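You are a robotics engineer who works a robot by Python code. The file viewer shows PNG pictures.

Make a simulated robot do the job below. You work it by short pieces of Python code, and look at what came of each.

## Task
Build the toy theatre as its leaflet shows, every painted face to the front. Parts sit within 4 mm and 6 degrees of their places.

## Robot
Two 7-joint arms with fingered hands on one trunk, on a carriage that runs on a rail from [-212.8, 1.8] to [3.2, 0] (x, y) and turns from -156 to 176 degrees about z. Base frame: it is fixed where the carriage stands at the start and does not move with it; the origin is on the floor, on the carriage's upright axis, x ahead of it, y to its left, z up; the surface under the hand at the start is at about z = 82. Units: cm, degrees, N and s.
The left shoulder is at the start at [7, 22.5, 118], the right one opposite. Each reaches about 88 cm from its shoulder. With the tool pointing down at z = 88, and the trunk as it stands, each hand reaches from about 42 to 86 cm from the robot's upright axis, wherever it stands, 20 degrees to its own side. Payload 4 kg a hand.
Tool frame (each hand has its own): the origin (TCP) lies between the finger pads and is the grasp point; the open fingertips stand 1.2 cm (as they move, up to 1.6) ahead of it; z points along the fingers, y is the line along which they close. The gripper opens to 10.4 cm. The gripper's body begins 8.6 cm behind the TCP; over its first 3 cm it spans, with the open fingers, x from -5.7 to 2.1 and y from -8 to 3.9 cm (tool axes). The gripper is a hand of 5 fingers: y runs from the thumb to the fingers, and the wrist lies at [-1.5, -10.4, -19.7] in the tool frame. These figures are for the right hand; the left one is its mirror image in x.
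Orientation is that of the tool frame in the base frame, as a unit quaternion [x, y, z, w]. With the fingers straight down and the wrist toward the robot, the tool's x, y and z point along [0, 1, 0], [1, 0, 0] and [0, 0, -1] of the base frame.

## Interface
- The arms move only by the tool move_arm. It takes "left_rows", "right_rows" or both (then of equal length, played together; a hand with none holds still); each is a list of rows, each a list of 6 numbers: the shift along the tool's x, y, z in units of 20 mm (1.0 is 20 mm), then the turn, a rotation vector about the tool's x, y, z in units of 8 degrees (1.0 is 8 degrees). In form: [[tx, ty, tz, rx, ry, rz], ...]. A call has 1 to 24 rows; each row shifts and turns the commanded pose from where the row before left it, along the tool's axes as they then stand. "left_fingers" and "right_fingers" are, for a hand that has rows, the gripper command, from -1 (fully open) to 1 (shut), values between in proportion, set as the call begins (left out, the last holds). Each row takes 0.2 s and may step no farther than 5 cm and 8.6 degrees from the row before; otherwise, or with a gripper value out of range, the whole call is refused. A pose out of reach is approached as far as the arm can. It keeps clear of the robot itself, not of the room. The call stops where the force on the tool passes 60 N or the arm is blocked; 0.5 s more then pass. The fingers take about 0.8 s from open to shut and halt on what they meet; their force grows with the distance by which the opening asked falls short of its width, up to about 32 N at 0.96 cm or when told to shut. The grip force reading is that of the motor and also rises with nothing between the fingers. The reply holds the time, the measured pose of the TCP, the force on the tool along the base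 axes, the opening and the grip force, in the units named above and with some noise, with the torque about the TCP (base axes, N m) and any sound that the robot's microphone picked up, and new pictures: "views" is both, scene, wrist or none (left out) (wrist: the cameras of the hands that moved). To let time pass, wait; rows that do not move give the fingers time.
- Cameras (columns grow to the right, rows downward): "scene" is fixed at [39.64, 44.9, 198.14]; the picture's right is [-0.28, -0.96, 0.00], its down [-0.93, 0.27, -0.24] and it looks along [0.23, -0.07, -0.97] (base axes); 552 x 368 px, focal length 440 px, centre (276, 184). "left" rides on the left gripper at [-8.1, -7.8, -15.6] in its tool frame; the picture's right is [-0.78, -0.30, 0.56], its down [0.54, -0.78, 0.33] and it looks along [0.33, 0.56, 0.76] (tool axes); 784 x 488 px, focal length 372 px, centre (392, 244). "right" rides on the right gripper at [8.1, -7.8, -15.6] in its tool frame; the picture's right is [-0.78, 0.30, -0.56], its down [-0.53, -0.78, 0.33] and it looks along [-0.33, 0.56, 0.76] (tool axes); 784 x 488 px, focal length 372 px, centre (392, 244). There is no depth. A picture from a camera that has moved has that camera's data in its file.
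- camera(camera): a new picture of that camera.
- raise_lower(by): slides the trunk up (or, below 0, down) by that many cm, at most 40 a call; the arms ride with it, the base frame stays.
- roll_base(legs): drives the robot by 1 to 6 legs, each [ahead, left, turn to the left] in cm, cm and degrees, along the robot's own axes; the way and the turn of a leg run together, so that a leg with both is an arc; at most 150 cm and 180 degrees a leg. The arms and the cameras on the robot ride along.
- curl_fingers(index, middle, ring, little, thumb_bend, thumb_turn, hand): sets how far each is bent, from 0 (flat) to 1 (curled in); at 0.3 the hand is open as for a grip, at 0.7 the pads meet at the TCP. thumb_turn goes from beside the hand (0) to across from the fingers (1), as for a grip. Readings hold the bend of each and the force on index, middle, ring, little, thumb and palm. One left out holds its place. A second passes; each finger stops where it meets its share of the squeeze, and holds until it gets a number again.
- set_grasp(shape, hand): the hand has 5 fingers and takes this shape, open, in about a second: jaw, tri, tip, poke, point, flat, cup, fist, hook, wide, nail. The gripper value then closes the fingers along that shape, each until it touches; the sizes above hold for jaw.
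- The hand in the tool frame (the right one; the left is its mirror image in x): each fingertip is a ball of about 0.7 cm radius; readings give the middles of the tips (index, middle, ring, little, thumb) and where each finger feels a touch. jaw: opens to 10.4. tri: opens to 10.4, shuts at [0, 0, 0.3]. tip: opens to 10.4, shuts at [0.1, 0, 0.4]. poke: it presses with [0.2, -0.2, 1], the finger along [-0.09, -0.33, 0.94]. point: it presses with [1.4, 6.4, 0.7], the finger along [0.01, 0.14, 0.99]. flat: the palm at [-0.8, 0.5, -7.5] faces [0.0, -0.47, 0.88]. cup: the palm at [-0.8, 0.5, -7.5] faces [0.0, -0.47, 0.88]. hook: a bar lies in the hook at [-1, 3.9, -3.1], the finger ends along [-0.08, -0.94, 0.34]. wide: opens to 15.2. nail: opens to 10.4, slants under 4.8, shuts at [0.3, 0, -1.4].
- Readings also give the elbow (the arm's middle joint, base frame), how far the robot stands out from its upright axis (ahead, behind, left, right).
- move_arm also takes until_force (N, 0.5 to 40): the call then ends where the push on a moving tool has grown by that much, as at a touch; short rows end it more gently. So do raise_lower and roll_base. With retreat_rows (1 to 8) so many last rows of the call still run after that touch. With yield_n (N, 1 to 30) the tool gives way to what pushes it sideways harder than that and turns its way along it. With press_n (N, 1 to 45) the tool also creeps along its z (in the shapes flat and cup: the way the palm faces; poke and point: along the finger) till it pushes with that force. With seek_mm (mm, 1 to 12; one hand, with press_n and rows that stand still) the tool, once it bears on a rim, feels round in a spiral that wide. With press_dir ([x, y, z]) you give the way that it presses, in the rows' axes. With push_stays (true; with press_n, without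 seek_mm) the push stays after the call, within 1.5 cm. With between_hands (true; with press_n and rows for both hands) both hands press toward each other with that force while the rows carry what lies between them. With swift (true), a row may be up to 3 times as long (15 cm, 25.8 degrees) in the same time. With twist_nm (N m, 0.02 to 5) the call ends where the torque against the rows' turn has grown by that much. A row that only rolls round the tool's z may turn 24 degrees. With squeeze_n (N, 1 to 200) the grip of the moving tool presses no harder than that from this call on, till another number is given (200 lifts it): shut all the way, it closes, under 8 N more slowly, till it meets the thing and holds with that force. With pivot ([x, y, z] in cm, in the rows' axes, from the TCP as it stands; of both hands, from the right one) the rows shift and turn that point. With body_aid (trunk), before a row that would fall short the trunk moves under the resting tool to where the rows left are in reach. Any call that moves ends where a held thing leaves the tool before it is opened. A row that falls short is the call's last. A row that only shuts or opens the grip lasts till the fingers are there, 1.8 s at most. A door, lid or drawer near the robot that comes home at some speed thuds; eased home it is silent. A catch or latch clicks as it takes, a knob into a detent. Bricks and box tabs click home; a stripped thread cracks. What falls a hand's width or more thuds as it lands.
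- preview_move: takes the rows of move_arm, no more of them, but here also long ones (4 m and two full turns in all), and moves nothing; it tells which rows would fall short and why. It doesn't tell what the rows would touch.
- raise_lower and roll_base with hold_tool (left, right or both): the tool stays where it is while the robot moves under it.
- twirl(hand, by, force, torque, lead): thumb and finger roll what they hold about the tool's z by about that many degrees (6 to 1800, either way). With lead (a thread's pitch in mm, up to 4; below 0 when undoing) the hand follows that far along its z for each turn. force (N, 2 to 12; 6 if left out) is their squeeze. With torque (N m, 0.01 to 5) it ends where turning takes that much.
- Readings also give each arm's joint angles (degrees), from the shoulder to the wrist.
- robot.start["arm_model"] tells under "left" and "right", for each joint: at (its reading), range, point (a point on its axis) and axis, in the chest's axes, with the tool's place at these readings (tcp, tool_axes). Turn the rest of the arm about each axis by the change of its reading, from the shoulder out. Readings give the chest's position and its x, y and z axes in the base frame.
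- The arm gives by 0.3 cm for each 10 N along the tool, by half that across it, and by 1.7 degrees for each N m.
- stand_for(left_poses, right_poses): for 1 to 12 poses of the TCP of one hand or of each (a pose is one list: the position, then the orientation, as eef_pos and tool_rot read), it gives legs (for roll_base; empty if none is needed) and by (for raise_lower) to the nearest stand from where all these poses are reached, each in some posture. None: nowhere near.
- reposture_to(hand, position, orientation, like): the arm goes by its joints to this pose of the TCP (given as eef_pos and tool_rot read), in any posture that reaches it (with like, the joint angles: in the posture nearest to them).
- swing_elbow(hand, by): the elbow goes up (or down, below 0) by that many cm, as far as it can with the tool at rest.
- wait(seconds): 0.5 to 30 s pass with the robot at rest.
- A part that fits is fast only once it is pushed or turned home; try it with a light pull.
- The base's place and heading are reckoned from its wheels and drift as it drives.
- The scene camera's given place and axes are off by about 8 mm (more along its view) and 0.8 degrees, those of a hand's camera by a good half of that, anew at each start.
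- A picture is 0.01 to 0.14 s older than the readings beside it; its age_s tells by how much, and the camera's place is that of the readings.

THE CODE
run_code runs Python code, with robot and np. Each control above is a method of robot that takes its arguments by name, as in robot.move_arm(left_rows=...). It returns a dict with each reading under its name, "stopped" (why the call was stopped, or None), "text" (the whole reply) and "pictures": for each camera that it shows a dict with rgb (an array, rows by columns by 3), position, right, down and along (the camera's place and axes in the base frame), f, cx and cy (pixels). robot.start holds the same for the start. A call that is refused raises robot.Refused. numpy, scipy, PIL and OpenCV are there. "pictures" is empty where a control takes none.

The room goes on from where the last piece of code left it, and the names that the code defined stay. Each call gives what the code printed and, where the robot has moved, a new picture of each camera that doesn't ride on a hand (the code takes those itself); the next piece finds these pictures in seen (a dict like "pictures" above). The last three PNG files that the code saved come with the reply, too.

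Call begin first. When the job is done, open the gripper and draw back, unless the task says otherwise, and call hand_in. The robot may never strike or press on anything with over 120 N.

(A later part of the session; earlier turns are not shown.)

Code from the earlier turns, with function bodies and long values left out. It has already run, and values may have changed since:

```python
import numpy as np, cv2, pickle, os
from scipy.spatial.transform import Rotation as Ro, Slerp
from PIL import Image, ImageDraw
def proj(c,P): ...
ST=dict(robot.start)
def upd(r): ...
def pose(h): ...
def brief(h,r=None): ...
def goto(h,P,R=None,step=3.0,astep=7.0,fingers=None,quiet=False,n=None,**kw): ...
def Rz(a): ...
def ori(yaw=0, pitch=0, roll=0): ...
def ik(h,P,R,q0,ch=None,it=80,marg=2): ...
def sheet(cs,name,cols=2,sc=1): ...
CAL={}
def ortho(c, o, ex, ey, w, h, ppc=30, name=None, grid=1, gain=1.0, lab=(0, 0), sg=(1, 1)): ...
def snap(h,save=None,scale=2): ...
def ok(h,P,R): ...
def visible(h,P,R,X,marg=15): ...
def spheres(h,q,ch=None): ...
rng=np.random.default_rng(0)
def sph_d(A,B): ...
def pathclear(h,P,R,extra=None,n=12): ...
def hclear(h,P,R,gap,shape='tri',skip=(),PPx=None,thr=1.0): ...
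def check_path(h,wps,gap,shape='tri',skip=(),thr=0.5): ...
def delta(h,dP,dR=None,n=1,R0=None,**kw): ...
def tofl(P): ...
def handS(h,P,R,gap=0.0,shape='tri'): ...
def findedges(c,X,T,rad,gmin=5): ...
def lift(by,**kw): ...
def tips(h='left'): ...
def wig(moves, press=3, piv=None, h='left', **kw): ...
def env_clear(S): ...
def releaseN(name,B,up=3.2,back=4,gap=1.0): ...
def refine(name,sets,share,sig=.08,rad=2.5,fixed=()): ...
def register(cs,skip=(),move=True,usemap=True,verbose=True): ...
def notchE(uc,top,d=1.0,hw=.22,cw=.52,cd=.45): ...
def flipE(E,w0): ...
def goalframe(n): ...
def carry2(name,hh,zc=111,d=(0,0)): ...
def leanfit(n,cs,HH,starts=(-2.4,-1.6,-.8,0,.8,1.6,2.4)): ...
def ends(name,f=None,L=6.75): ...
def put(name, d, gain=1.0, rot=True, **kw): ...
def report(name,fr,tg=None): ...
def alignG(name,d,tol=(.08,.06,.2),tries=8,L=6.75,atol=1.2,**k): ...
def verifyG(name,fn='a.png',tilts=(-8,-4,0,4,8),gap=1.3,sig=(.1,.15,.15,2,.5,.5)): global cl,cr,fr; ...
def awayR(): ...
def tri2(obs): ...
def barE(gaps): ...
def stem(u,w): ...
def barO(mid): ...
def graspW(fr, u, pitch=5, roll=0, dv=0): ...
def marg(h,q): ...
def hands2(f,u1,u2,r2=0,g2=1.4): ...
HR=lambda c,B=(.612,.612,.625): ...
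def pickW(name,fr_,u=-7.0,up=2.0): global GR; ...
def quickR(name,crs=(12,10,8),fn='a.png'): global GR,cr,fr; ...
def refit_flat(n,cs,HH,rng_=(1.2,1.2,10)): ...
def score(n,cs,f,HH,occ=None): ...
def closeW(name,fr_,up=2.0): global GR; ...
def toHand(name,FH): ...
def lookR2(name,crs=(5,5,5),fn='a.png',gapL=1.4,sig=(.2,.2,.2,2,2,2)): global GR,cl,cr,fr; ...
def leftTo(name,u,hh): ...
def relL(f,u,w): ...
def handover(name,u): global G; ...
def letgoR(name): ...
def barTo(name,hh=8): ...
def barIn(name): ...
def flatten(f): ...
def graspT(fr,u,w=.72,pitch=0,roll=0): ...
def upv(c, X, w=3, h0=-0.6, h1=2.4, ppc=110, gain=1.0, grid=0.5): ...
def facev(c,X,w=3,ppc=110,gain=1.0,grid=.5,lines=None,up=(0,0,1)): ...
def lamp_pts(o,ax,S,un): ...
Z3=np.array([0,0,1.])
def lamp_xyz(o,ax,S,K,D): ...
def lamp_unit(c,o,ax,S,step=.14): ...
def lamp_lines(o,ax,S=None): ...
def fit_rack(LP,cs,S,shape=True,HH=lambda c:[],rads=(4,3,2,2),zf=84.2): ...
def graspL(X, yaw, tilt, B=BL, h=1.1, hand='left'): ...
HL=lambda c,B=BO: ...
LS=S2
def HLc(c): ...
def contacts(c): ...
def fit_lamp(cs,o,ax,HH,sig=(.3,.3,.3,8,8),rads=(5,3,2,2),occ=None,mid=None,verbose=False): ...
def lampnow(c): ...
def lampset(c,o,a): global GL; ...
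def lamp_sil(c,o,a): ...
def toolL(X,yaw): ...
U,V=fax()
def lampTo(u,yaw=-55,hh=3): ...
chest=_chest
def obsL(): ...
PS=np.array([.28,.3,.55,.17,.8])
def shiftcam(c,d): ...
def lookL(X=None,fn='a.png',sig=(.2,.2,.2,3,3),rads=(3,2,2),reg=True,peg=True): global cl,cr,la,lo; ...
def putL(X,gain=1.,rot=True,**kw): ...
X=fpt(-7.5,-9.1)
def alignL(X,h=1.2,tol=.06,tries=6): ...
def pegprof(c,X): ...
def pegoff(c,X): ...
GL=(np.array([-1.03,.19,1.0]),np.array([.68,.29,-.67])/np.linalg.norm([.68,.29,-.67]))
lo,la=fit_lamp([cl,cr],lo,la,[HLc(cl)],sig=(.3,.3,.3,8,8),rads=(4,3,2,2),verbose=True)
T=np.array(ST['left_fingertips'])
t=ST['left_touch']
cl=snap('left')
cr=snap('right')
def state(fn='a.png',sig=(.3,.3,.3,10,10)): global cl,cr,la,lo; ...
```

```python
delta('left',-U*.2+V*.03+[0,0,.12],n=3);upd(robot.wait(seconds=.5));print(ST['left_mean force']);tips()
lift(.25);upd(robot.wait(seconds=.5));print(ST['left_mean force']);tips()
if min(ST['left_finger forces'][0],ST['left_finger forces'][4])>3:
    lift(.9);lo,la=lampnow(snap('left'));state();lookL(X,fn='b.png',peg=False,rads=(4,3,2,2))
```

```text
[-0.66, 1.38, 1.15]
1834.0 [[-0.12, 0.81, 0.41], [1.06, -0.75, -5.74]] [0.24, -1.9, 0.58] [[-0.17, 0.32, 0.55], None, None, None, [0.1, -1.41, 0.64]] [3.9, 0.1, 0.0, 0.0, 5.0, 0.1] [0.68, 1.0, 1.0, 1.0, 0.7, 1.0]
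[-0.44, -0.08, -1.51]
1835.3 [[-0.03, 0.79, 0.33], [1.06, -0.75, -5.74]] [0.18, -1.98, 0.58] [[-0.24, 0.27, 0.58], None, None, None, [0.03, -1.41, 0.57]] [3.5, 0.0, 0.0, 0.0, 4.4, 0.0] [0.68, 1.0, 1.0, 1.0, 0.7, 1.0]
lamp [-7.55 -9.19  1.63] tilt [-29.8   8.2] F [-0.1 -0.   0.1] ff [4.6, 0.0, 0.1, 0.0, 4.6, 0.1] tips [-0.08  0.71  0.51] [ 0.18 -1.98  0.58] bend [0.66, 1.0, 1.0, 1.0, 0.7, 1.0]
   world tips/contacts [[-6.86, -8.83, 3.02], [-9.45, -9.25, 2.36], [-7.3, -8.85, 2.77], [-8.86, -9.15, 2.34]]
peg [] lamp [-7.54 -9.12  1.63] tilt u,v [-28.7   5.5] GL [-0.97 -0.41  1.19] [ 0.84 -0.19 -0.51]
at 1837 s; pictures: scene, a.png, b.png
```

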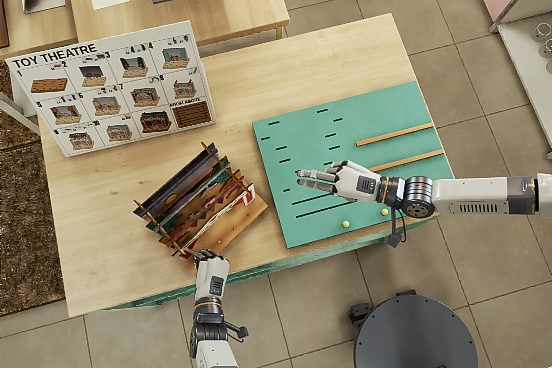

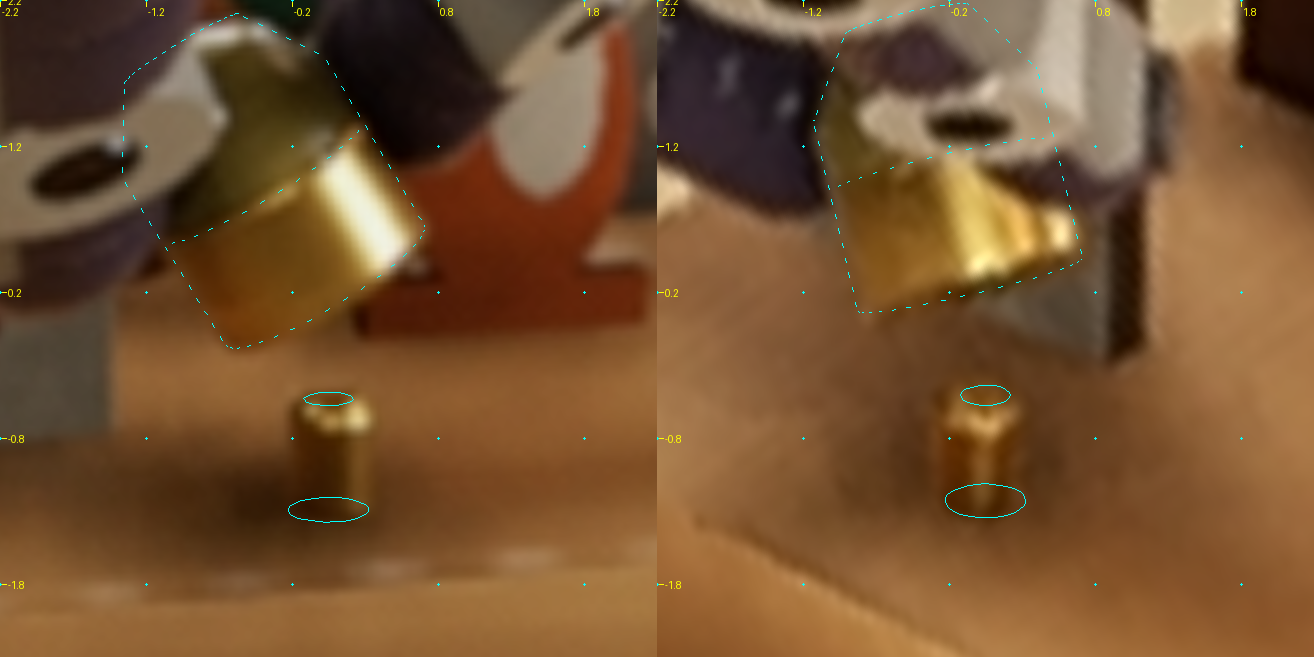

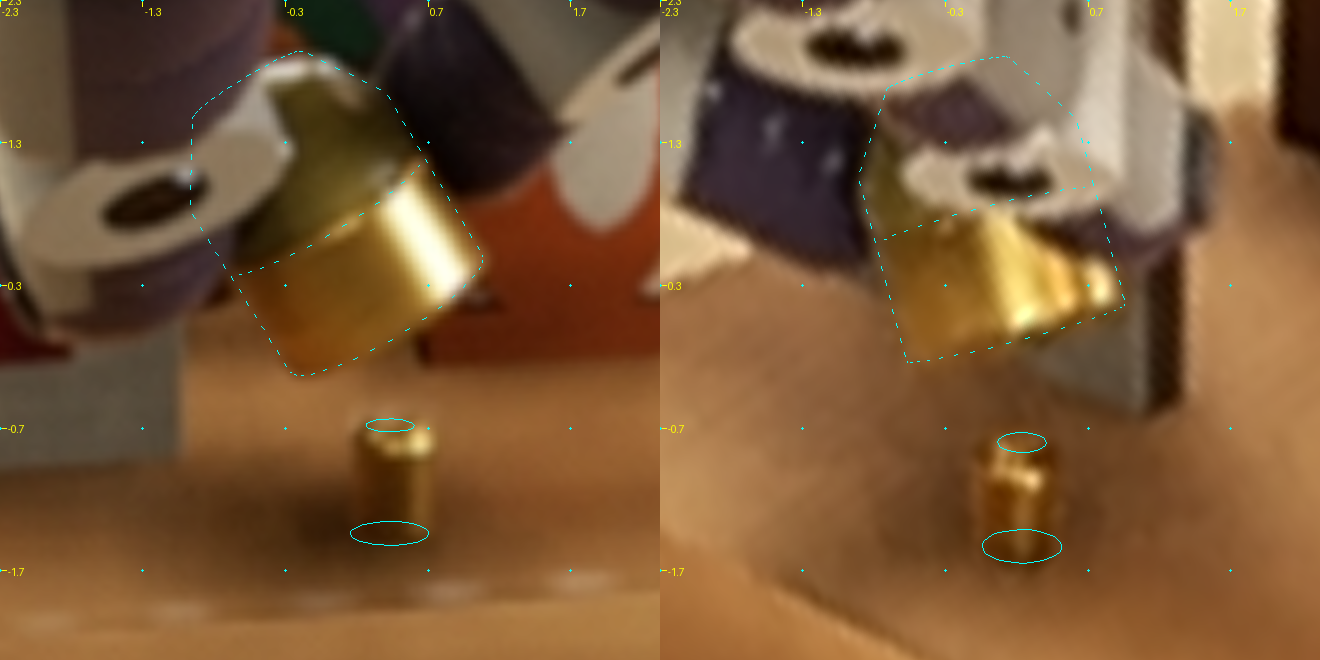

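```python
w=np.cross(la,Z3);dR=Ro.from_rotvec(w/np.linalg.norm(w)*np.arcsin(np.linalg.norm(w))).as_matrix()
HB=(.69,1,.63)
for dy in(0,10,-10):
    R1=Rz(dy)@dR@cl['TR'];P1=X+[0,0,.6]-R1@GL[0];S=handS('left',P1,R1,.5)
    q,e=ik('left',P1,R1,ST['left_joint angles']);print(dy,hclear('left',P1,R1,.5,thr=3),'low',round((S[:,2]-S[:,3]).min()-84.39,2),q.round(),round(e,2),'cam',tofl(P1+R1@CAL['left'][0]))
R1=dR@cl['TR'];P1=X+[0,0,3]-R1@GL[0];P0,R0=pose('left')
c=check_path('left',[(P0,R0),(P0+[0,0,1.5],R0),(P1,R1)],.5,thr=1.);print(c,pathclear('left',P1,R1,None))
if not c and ok('left',P1,R1):
    delta('left',[0,0,1.5],n=3);goto('left',P1,R1,astep=3);tips();print(ST['left_joint angles']);lookL(X,rads=(4,3,2,2))
```

```text
0 {'arch': (1.98, [0.1, -2.1, 0.3])} low 0.31 [ 38.  68. -97.  71. -73. -27.  89.] 0.0 cam [ -9.78 -27.41   4.83]
10 {'arch': (2.2, [0.1, -2.1, 0.3])} low 0.31 [ 40.  66. -98.  74. -48. -32.  71.] 0.0 cam [ -6.56 -27.53   4.83]
-10 {'arch': (1.74, [0.1, -2.1, 0.3])} low 0.31 [  41.   68. -102.   66.  -99.  -29.  111.] 0.02 cam [-12.92 -26.74   4.83]
{} [-1.   17.67]
left at [53.66 57.89 88.71] err [ 0.01 -0.13 -0.02] aerr 0.2 F [0.3, 0.8, -0.4] gap 1.13 stop None
1841.2 [[-0.08, 0.71, 0.51], [1.06, -0.75, -5.74]] [0.18, -1.98, 0.58] [[-0.14, 0.22, 0.58], None, None, None, [0.04, -1.42, 0.65]] [4.6, 0.1, 0.0, 0.1, 4.5, 0.0] [0.66, 1.0, 1.0, 1.0, 0.7, 1.0]
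[40.8, 71.2, -97.4, 75.7, -68.5, -26.2, 83.9]
peg [(0.08, 0.17), (-0.04, 0.27)] lamp [-7.57 -9.06  2.95] tilt u,v [2.  2.2] GL [-0.99 -0.45  1.23] [ 0.86 -0.15 -0.49]
at 1842 s; pictures: scene, a.png
```

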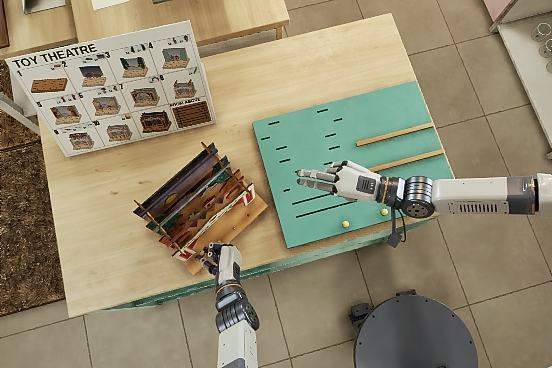

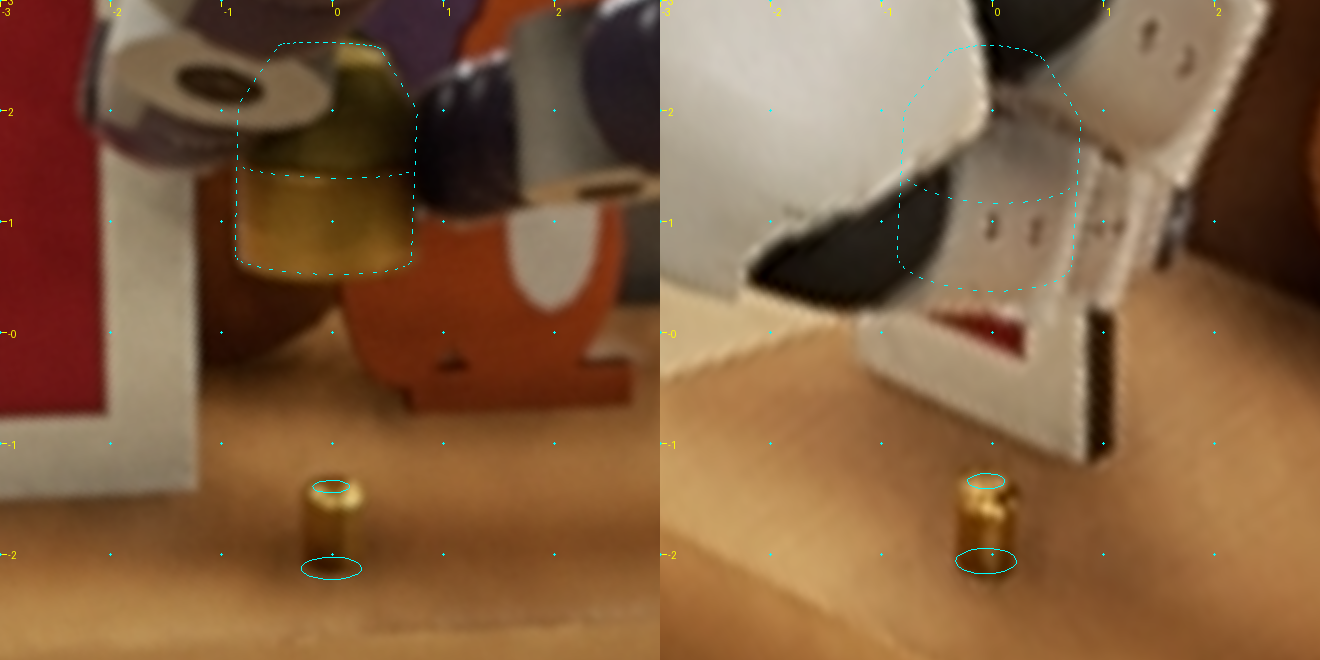

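```python
GL0=(np.array([-.97,-.41,1.19]),np.array([.84,-.19,-.51])/np.linalg.norm([.84,-.19,-.51]));GL=GL0
Rup=pose('left')[1];Pup=pose('left')[0];cands=[];qc=np.array(ST['left_joint angles']);Sr=spheres('right',ST['right_joint angles'])
for i in range(600):
    C=np.array([rng.uniform(48,60),rng.uniform(32,44),rng.uniform(102,114)])
    uv=proj(cr,C)[0]
    if not visible('right',cr['TP'],cr['TR'],C,marg=25)[0][0]:continue
    d=cr['position']-C;L=np.linalg.norm(d);d/=L
    R=Ro.from_rotvec(rng.normal(0,.6,3)).as_matrix()@Rup;a=R@GL[1];ang=np.degrees(np.arccos(-a@d))
    if ang>38:continue
    P=C-R@GL[0];q,e=ik('left',P,R,qc);S=spheres('left',q)
    if e>.1 or env_clear(S)<3 or sph_d(S,Sr)<3 or marg('left',q)<8:continue
    cands.append((ang/15+L/8+np.linalg.norm(Ro.from_matrix(R@Rup.T).as_rotvec())*1.5,C,P,R,ang,L,q))
print(len(cands),cr['position'])
for i in range(4000 if len(cands)<5 else 0):
    C=np.array([rng.uniform(48,60),rng.uniform(32,44),rng.uniform(102,114)])
    if not visible('right',cr['TP'],cr['TR'],C,marg=25)[0][0]:continue
    d=cr['position']-C;L=np.linalg.norm(d);d/=L;t=-d+rng.normal(0,.3,3);t/=np.linalg.norm(t);a=Rup@GL[1];w=np.cross(a,t)
    R=Ro.from_rotvec(t*rng.normal(0,.5)).as_matrix()@Ro.from_rotvec(w/np.linalg.norm(w)*np.arccos(a@t)).as_matrix()@Rup;ang=np.degrees(np.arccos(-t@d))
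    if ang>40:continue
    P=C-R@GL[0];q,e=ik('left',P,R,qc);S=spheres('left',q)
    if e>.1 or env_clear(S)<3 or sph_d(S,Sr)<3 or marg('left',q)<8:continue
    cands.append((ang/15+L/8+np.linalg.norm(Ro.from_matrix(R@Rup.T).as_rotvec())*1.5,C,P,R,ang,L,q))
    if len(cands)>40:break
cands.sort(key=lambda x:x[0])
for k,C,P,R,ang,L,q in cands[:6]: print(round(k,1),C,round(ang),round(L),q.round(),np.degrees(np.linalg.norm(Ro.from_matrix(R@Rup.T).as_rotvec())).round())
```

```text
9 [ 44.09  17.83 103.85]
5.6 [ 59.15  32.48 112.95] 16 23 [ 116.   65. -134.   94.  126.  -35.  -35.] 64.0
5.8 [ 57.26  32.34 113.58] 27 22 [ 63.  83. -77. 105. -44.  30.  81.] 49.0
6.3 [ 58.49  35.94 112.21] 33 25 [  90.   81. -104.  106.  -74.   27.  120.] 40.0
6.4 [ 58.5   36.89 113.93] 29 26 [ 112.   57. -124.   95.   89.  -60.  -16.] 46.0
6.7 [ 57.8   39.67 111.95] 17 27 [ 100.   33. -134.   47.  124.  -87.  -28.] 85.0
6.7 [ 58.21  37.02 112.9 ] 36 25 [  96.   65. -104.  106.   63.  -66.   10.] 44.0
at 1842 s; pictures: none, as the robot has not moved
```

```python
_,C,P2,R2,*_=cands[1];P0,R0=pose('left')
WU=[(P0-V*5+[0,0,4],R0),(np.array([47,48,108.]),R0),(P2,R2)]
print(check_path('left',[(P0,R0)]+WU,.5,thr=1.5))
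for P,R in WU:
    pc=pathclear('left',P,R,None);print(pc)
    if pc[1]<2.5 or not ok('left',P,R):break
    goto('left',P,R,step=1.5,astep=3.5,quiet=True)
tips();print(ST['left_joint angles'])
lookL(None,reg=False,rads=(5,3,2,2),fn='b.png')
e1=np.cross(la,Z3);e1/=np.linalg.norm(e1);e2=np.cross(e1,la)
ims=[]
for i in range(4):
    upd(robot.wait(seconds=.5));c=snap('right');ims.append(c['rgb'].astype(float))
c2=dict(cr);c2['rgb']=np.mean(ims,0).astype(np.uint8)
Image.fromarray(np.hstack([ortho(c2,lo-e1*1.1-e2*1.1,e1,e2,2.2,2.2,280,grid=.2,lab=(-1.1,-1.1),gain=g) for g in(1,1.8)])).save('a.png')
```

```text
{}
[-1.  16.4]
[ 2.54 12.67]
[9.8  3.59]
1849.7 [[-0.12, 0.57, 0.52], [1.06, -0.75, -5.74]] [0.12, -1.91, 0.57] [[-0.24, 0.16, 0.58], None, None, None, [0.07, -1.41, 0.75]] [4.2, 0.0, 0.1, 0.0, 4.3, 0.0] [0.66, 1.0, 1.0, 1.0, 0.7, 1.0]
[-40.1, 132.2, -7.4, 105.1, 60.1, 39.0, -0.9]
peg [] lamp [ 17.58 -18.29  29.19] tilt u,v [-15.9  31.9] GL [-1.03 -0.44  1.16] [ 0.85 -0.2  -0.49]
at 1852 s; pictures: scene, b.png, a.png
```

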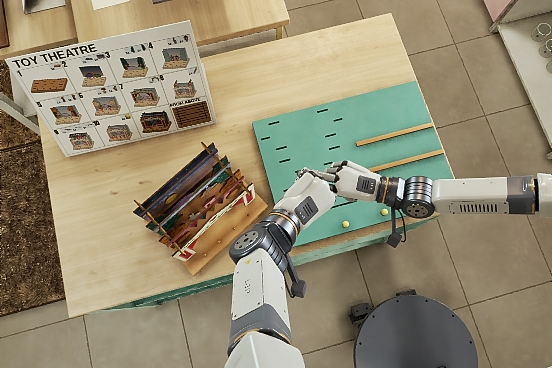

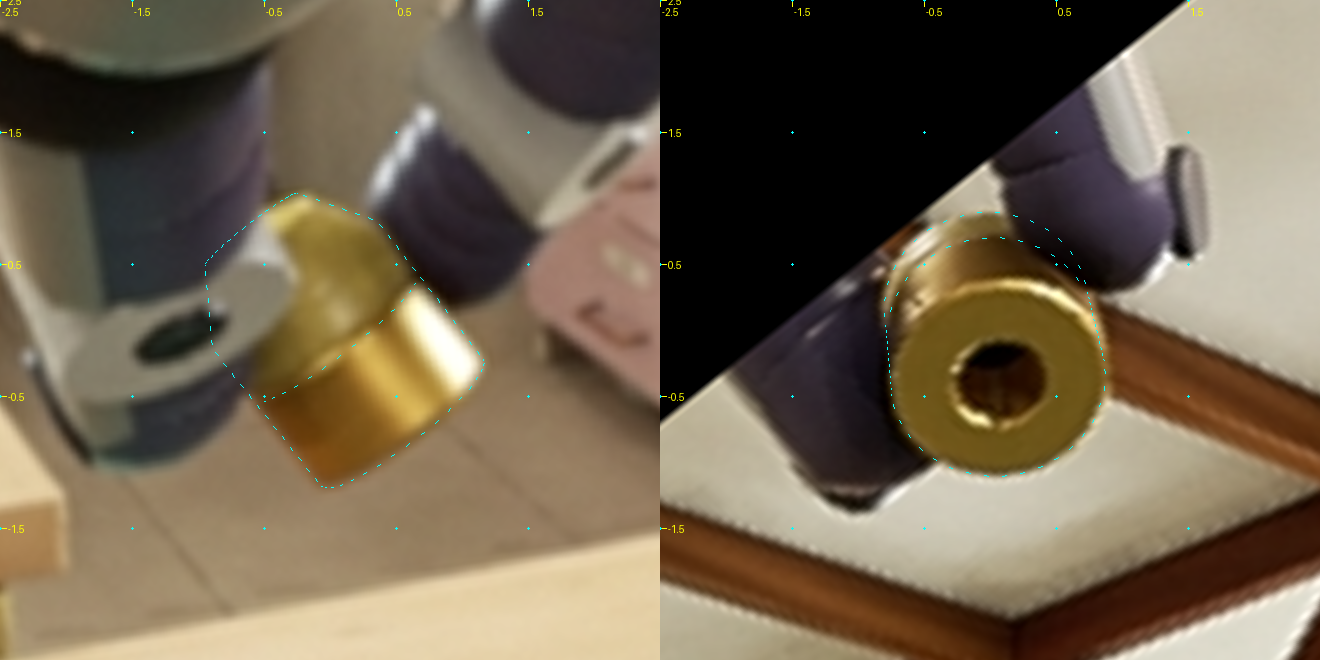

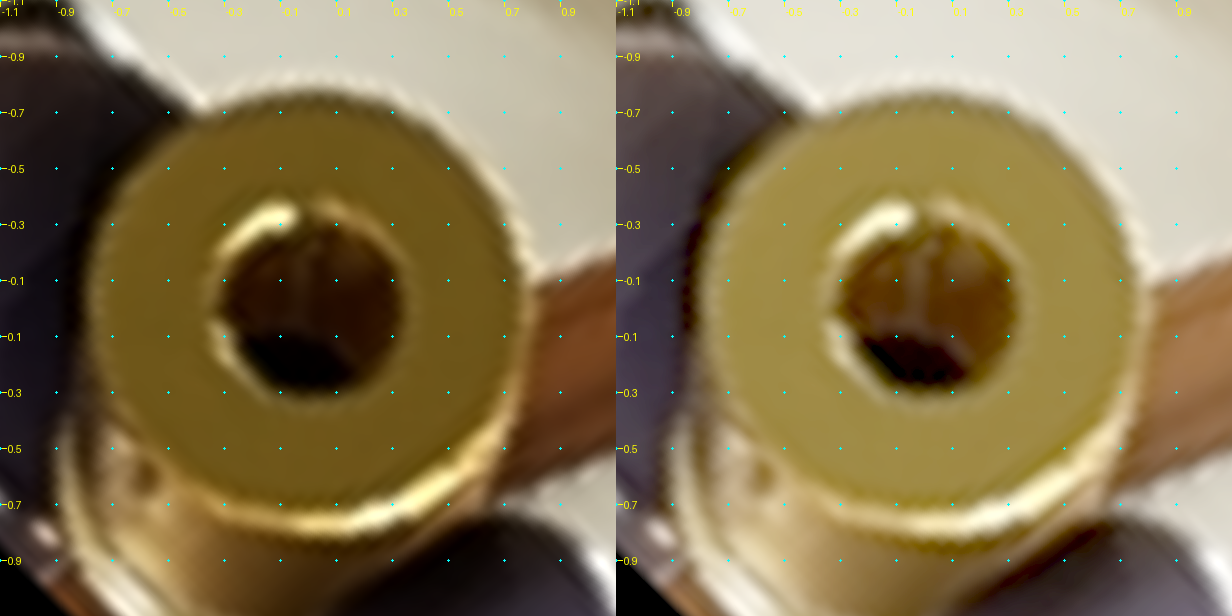

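```python
GLm=((GL[0]+GL0[0])/2,(GL[1]+GL0[1])/np.linalg.norm(GL[1]+GL0[1]));GL=GLm
a=Rup@GL[1];w=np.cross(a,Z3);R1=Ro.from_rotvec(w).as_matrix()@Rup;P1=X+[0,0,3]-R1@GL[0]
for P,R in [(np.array([47,48,108.]),R1),(P1-V*5+[0,0,4],R1),(P1,R1)]:
    pc=pathclear('left',P,R,None);print(pc)
    if pc[1]<2.5 or not ok('left',P,R):break
    goto('left',P,R,step=1.5,astep=3.5,quiet=True)
tips();print(ST['left_joint angles'],ST['left_elbow'])
def look1(X,fn='a.png',peg=True,sig=(.12,.12,.12,2,2)):
    # left camera only: depth and fore-aft tilt come from the two-camera grasp estimate GLm
    global cl,cr,lo,la
    upd(robot.wait(seconds=.5));cl=snap('left');cr=snap('right');register([cl,cr],verbose=False);off=None
    if peg: off,w,ex=pegoff(cl,X);shiftcam(cl,-ex*off)
    o0=cl['TP']+cl['TR']@GLm[0];a0=cl['TR']@GLm[1];lo,la=fit_lamp([cl],o0,a0,[HLc(cl)],sig=sig,rads=(3,2,2))
    d=o0-cl['position'];L0=np.linalg.norm(d);d1=lo-cl['position'];lo=cl['position']+d1/np.linalg.norm(d1)*L0
    F=np.array(ST['left_mean force']);print('peg',off and round(off,2),'lamp',tofl(lo),'tilt',np.degrees([la@U,la@V]).round(1),'dG',(lo-o0).round(2),'F',np.round([F@U,F@V,F[2]],1))
    if fn: sheet([facev(c,X+[0,0,1.5],w=4.5,ppc=146,grid=1,lines=lamp_sil(c,lo,la)+lamp_lines(X,Z3,PS)[::3]) for c in(cl,cr)],fn)
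for i in range(3):look1(X)
```

```text
[9.38 3.7 ]
[ 2.01 12.84]
[-1.  16.4]
1859.9 [[-0.12, 0.57, 0.52], [1.06, -0.75, -5.74]] [0.12, -1.91, 0.57] [[-0.22, 0.16, 0.6], None, None, None, [0.02, -1.54, 0.56]] [4.2, 0.1, 0.0, 0.0, 4.1, 0.0] [0.67, 1.0, 1.0, 1.0, 0.7, 1.0]
[41.3, 70.8, -98.6, 75.7, -67.9, -27.4, 83.3] [18.78, 53.85, 128.94]
peg -0.03 lamp [-7.54 -9.11  3.07] tilt [1.7 2. ] dG [-0.04  0.09 -0.03] F [ 0.1 -0.   0. ]
peg -0.06 lamp [-7.54 -9.05  3.08] tilt [1.4 1.8] dG [-0.04  0.09 -0.03] F [0.1 0.1 0.2]
peg -0.05 lamp [-7.55 -9.05  3.09] tilt [1.4 1.4] dG [-0.04  0.09 -0.03] F [ 0.1 -0.1  0.1]
at 1861 s; pictures: scene, a.png
```

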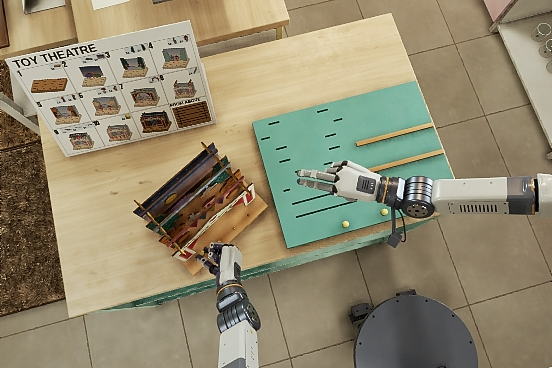

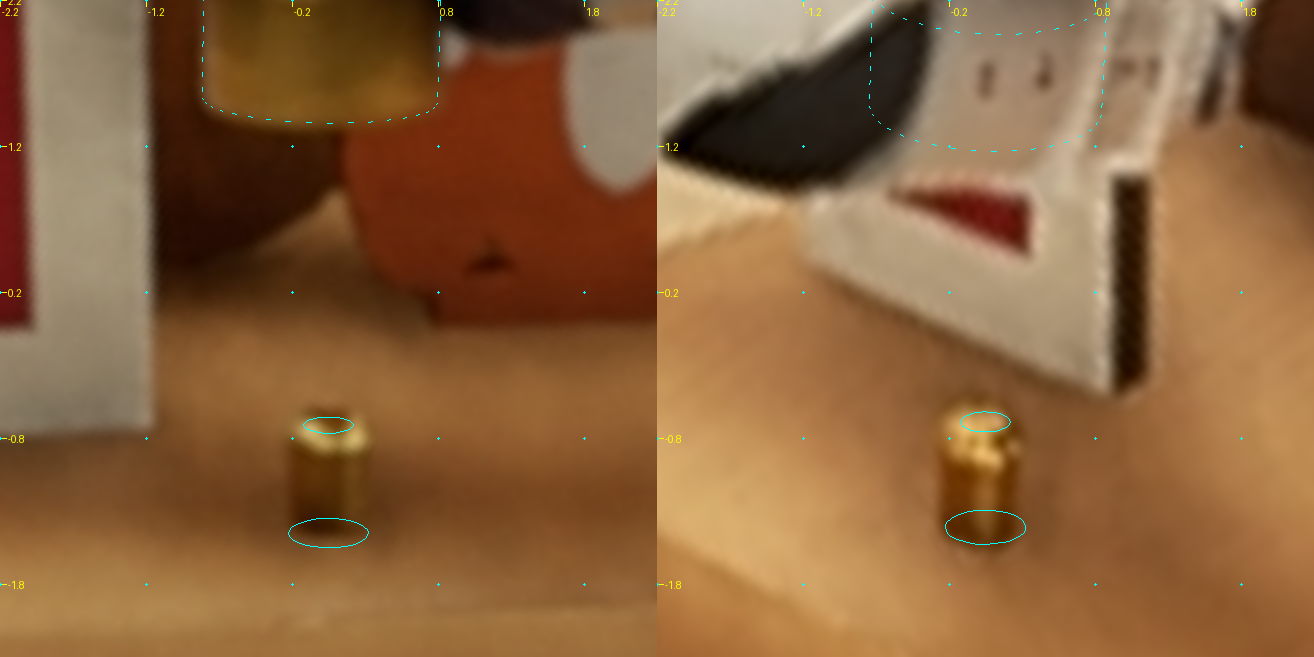

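```python
def align1(X,h=1.15,tol=.05,tries=8):
    for i in range(tries):
        e=lo-X
        if np.hypot(e[0],e[1])<tol and abs(e[2]-h)<.2 and np.hypot(la[0],la[1])<.045:return True
        putL(X+[0,0,h],gain=.8 if e[2]<2 else 1,rot=np.hypot(la[0],la[1])>.03);look1(X,fn=None)
    return False
if align1(X):
    look1(X,fn='b.png')
    for i in range(5):
        z=(lo-X)[2];lift(max(-.35,min(-.12,.75-z)),until_force=3);look1(X,peg=False)
        if ST['left_mean force'][2]>1.2 or (lo-X)[2]<.42:break
```

```text
peg -0.02 lamp [-7.54 -9.06  1.03] tilt [-0.2  0.3] dG [-0.04  0.09 -0.03] F [ 0.2 -0.4 -0.2]
peg -0.05 lamp [-7.55 -9.07  1.14] tilt [-0.9 -0.3] dG [-0.04  0.09 -0.01] F [0.1 0.1 0. ]
peg -0.02 lamp [-7.47 -9.08  1.3 ] tilt [-1.3 -0.2] dG [-0.04  0.08 -0.02] F [-0.1  0.1 -0.3]
peg -0.03 lamp [-7.46 -9.09  1.29] tilt [-1.5 -0.2] dG [-0.04  0.08 -0.02] F [-0.3 -0.2  0. ]
peg None lamp [-7.39 -9.27  0.87] tilt [-0.4 -0.2] dG [-0.02  0.03 -0.04] F [-0.4  0.   0.3]
peg None lamp [-7.41 -9.23  0.81] tilt [-1.  -0.5] dG [-0.02  0.05 -0.02] F [-0.2  0.   0.7]
peg None lamp [-7.33 -9.13  0.67] tilt [ 1.  -0.4] dG [-0.04  0.11  0.02] F [-0.4 -0.2  1.6]
at 1870 s; pictures: scene, b.png, a.png
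```

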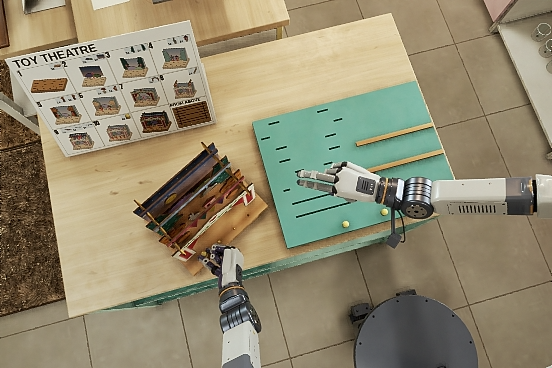

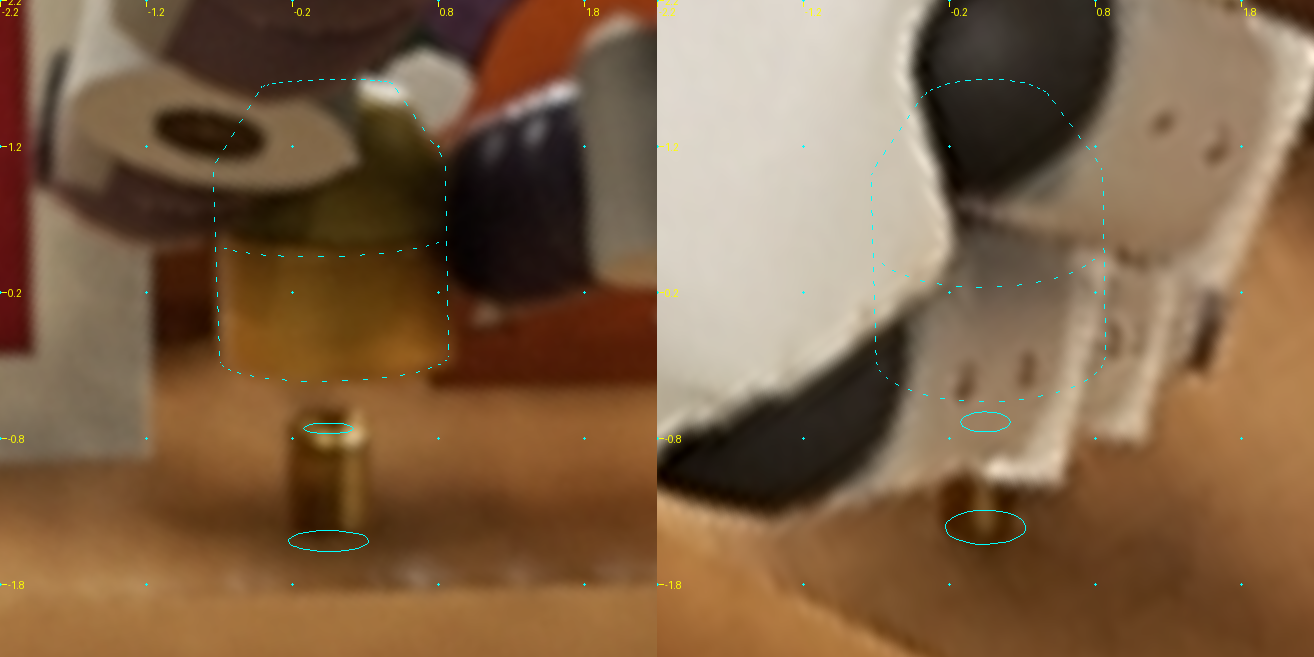

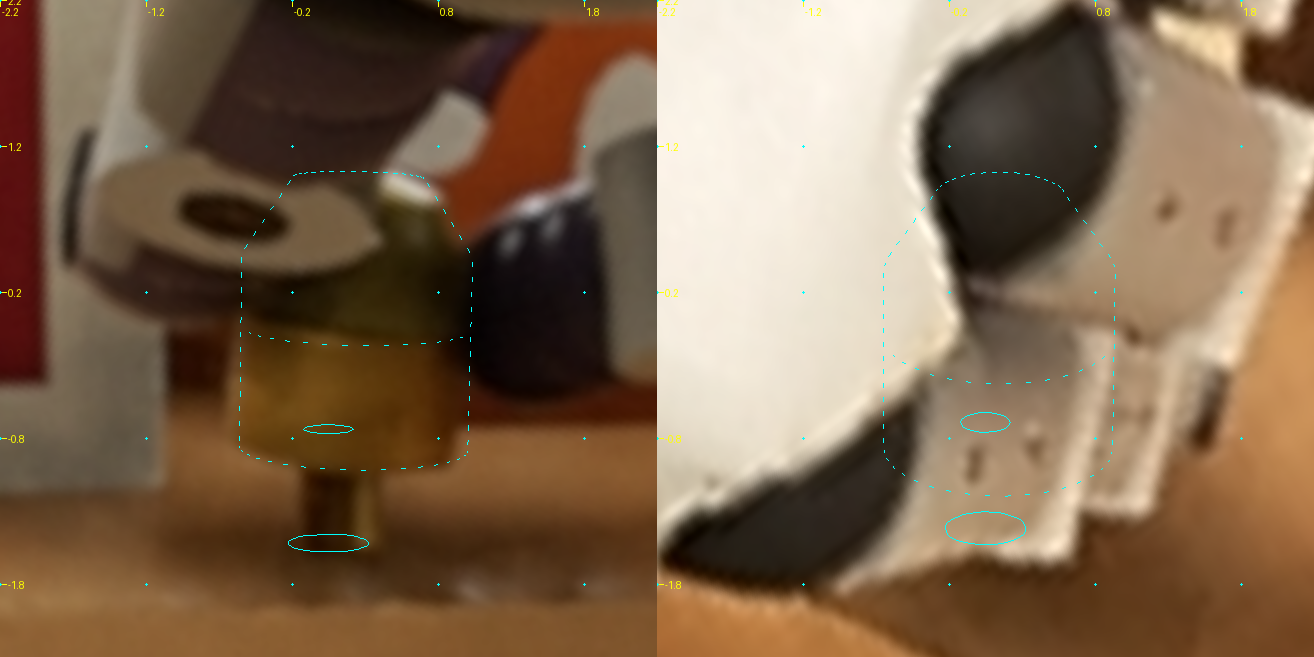

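```python
r=wig([(0,0,0,0,0,0)]*5,press=2.5);look1(X,peg=False,fn='b.png');tips()
if np.hypot(la[0],la[1])<.12:
    upd(robot.curl_fingers(hand='left',index=.65,thumb_bend=.59));tips();upd(robot.wait(seconds=.5));print(ST['left_mean force'],ST['text'][-300:])
    cl=snap('left');cr=snap('right');sheet([facev(c,X+[0,0,1.5],w=6,ppc=110,grid=1,lines=lamp_lines(X,Z3,PS)[::3]) for c in(cl,cr)],'a.png')
```

```text
moved [-0.04  0.03 -0.02] F [-0.29 -0.02  2.06] M [ 0.01 -0.    0.  ] None
peg None lamp [-7.33 -9.13  0.65] tilt [-0.4 -0.4] dG [-0.02  0.08  0.04] F [ 0.6 -0.3  2. ]
1871.9 [[-0.12, 0.57, 0.52], [1.06, -0.75, -5.74]] [0.27, -1.83, 0.55] [[-0.18, 0.16, 0.5], None, None, None, [0.13, -1.47, 0.61]] [4.5, 0.0, 0.0, 0.0, 5.1, 0.1] [0.67, 1.0, 1.0, 1.0, 0.7, 1.0]
1873.2 [[-0.6, 2.33, 0.8], [1.06, -0.75, -5.74]] [0.0, -2.28, 0.33] [[-1.05, 2.85, 1.4], None, None, None, None] [2.8, 0.0, 0.1, 0.0, 0.1, 0.0] [0.51, 1.0, 1.0, 1.0, 0.59, 1.0]
[-0.42, 0.98, 2.55]  96.5, 22.7, -26.0]
right_elbow: [38.7, -15.95, 120.84]
trunk travel left (down, up): [-87.5, 6.5]
robot x, y, heading: [3.21, -0.22, -0.4]
stands out: [60.8, 237.8, 61.1, 28.8]
chest position: [2.98, -0.09, 138.19]
chest axes: [[1.0, -0.0061, 0.0004], [0.0061, 1.0, 0.0002], [-0.0004, -0.0002, 1.0]]
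at 1874 s; pictures: scene, b.png, a.png
```

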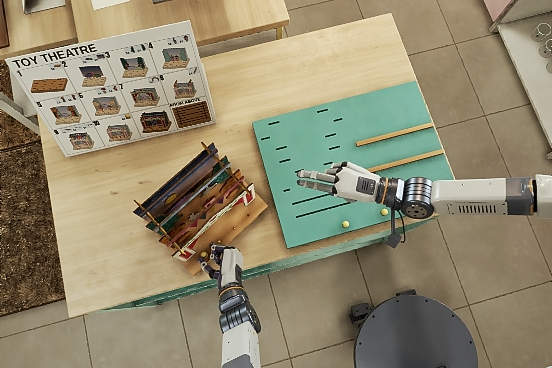

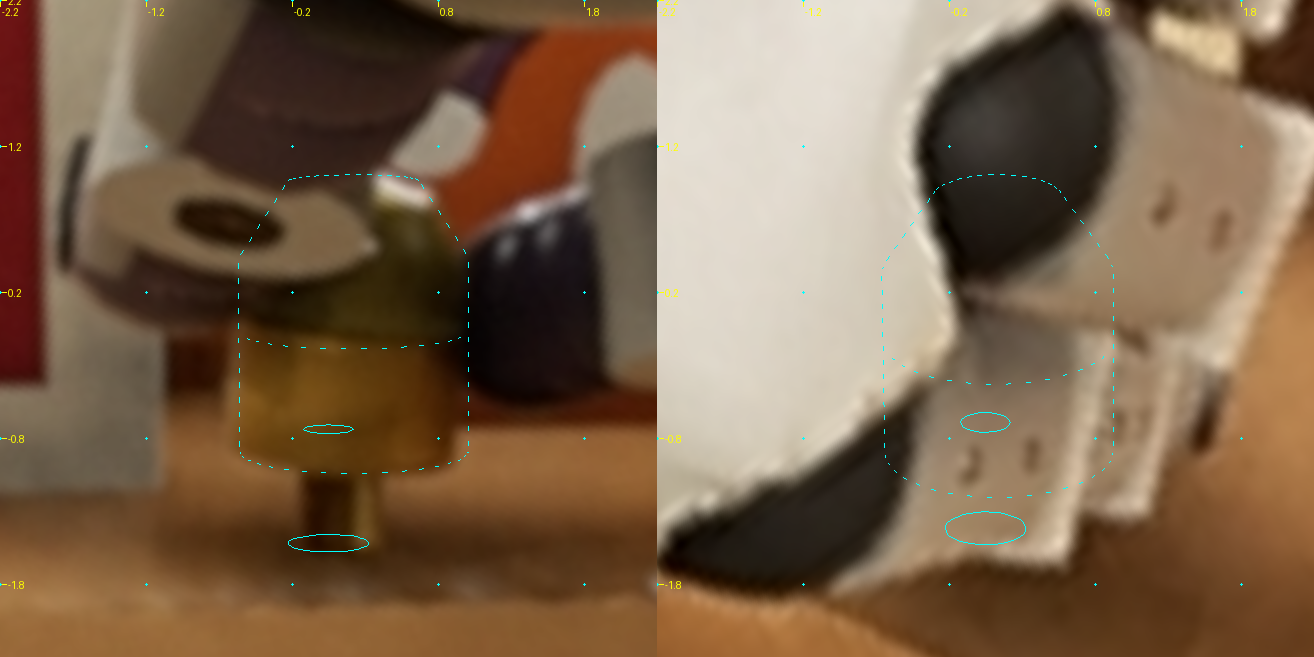

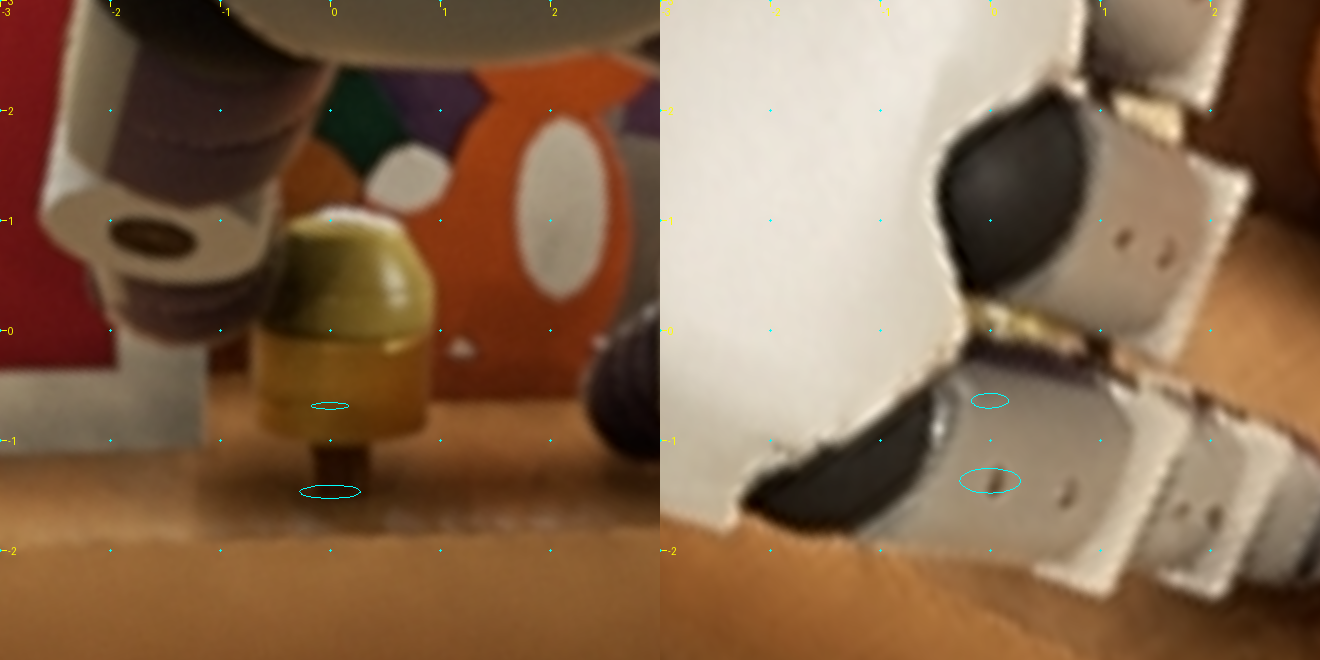

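```python
delta('left',-U*.15+[0,0,.25],n=2);tips()
upd(robot.curl_fingers(hand='left',index=.52,thumb_bend=.56));tips()
r=delta('left',[0,0,3.5],n=7,until_force=4);print(r['stopped']);tips()
upd(robot.wait(seconds=.5));cl=snap('left');cr=snap('right');register([cl,cr],verbose=False)
lo,la=fit_lamp([cl,cr],X+[0,0,.55],Z3,[HLc(cl)],sig=(.2,.2,.2,5,5),verbose=True);print(tofl(lo),np.degrees([la@U,la@V]))
sheet([facev(c,X+[0,0,1.5],w=5,ppc=132,grid=1,lines=lamp_sil(c,lo,la)+lamp_lines(X,Z3,PS)[::3]) for c in(cl,cr)],'a.png')
```

```text
1874.6 [[-0.78, 2.9, 0.84], [1.06, -0.75, -5.74]] [0.0, -2.28, 0.33] [[-1.21, 3.42, 1.36], None, None, None, None] [0.8, 0.1, 0.0, 0.1, 0.1, 0.1] [0.48, 1.0, 1.0, 1.0, 0.59, 1.0]
1875.6 [[-0.78, 4.07, 0.67], [1.06, -0.75, -5.74]] [0.0, -2.55, 0.3] [[-1.19, 4.43, -0.15], None, None, None, None] [6.1, 0.0, 0.0, 0.1, 0.0, 0.1] [0.4, 1.0, 1.0, 1.0, 0.53, 1.0]
None
1877.5 [[-0.99, 4.42, 0.69], [1.06, -0.75, -5.74]] [0.03, -2.72, 0.35] [[-1.19, 4.43, -0.15], None, None, None, None] [0.0, 0.0, 0.0, 0.0, 0.0, 0.1] [0.38, 1.0, 1.0, 1.0, 0.5, 1.0]
  n [(87, 0.26), (87, 0.22)]
[-7.52 -9.08  0.65] [ 0.97 -3.89]
at 1878 s; pictures: scene, a.png
```

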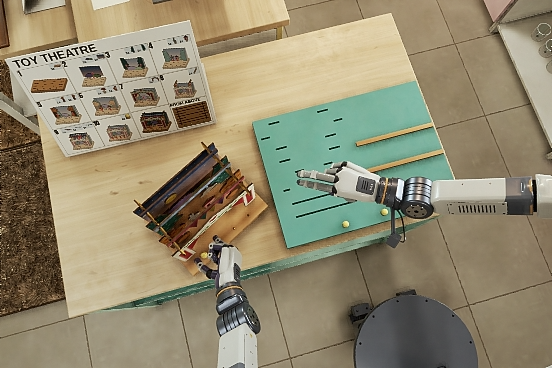

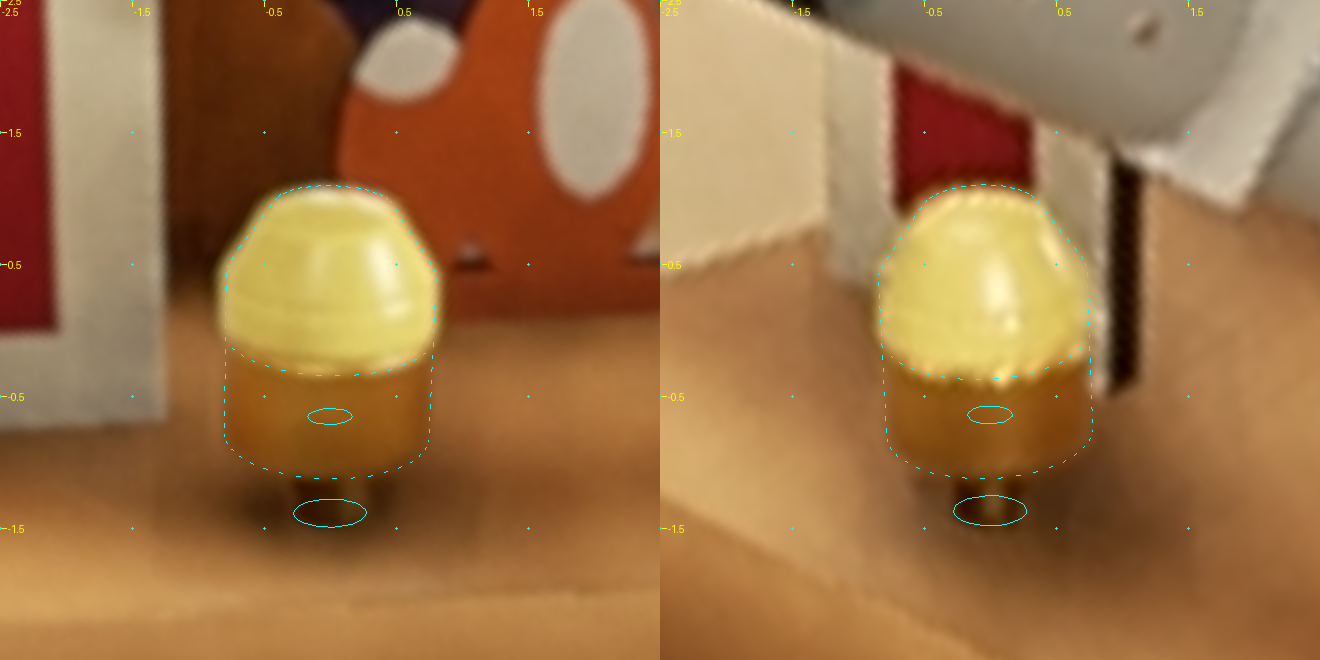

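```python
P0,R0=pose('left');goto('left',P0-V*6+[0,0,5],R0,step=1.5,quiet=True)
Rp=ori(15,8);TIPC=np.array([-1.4,6.3,0.])
for P,R in[(np.array([44,50,104.]),R0),(np.array([43,51,104.]),Rp)]:
    pc=pathclear('left',P,R,None);print(pc)
    if pc.min()<1.5 or not ok('left',P,R):break
    goto('left',P,R,step=2,astep=5,quiet=True)
upd(robot.set_grasp(shape='point',hand='left'));upd(robot.wait(seconds=1));print(ST['left_fingertips'],ST['left_bend'],ST['left_joint angles']);brief('left')
cl=snap('left','a.png',1.5);print(chest()[0])
```

```text
[ 3.6 15.6]
[ 6.37 15.81]
[[-1.3, 5.81, 0.3], [0.94, -0.75, -5.76], [2.47, -0.97, -6.21], [3.76, -0.82, -6.64], [-1.83, 3.05, -2.67]] [0.29, 1.0, 1.0, 1.0, 0.98, 0.87] [51.2, 103.2, -90.7, 119.3, 13.3, -27.9, 87.6]
left pos [ 43.07  50.98 103.91] F [-0.1, 0.7, 0.5] M [-0.01, -0.01, -0.01] gap 0.0 ff [0.1, 0.0, 0.0, 0.0, 0.1, 0.0] stop None
[  2.95  -0.12 138.27]
at 1888 s; pictures: scene, a.png
```

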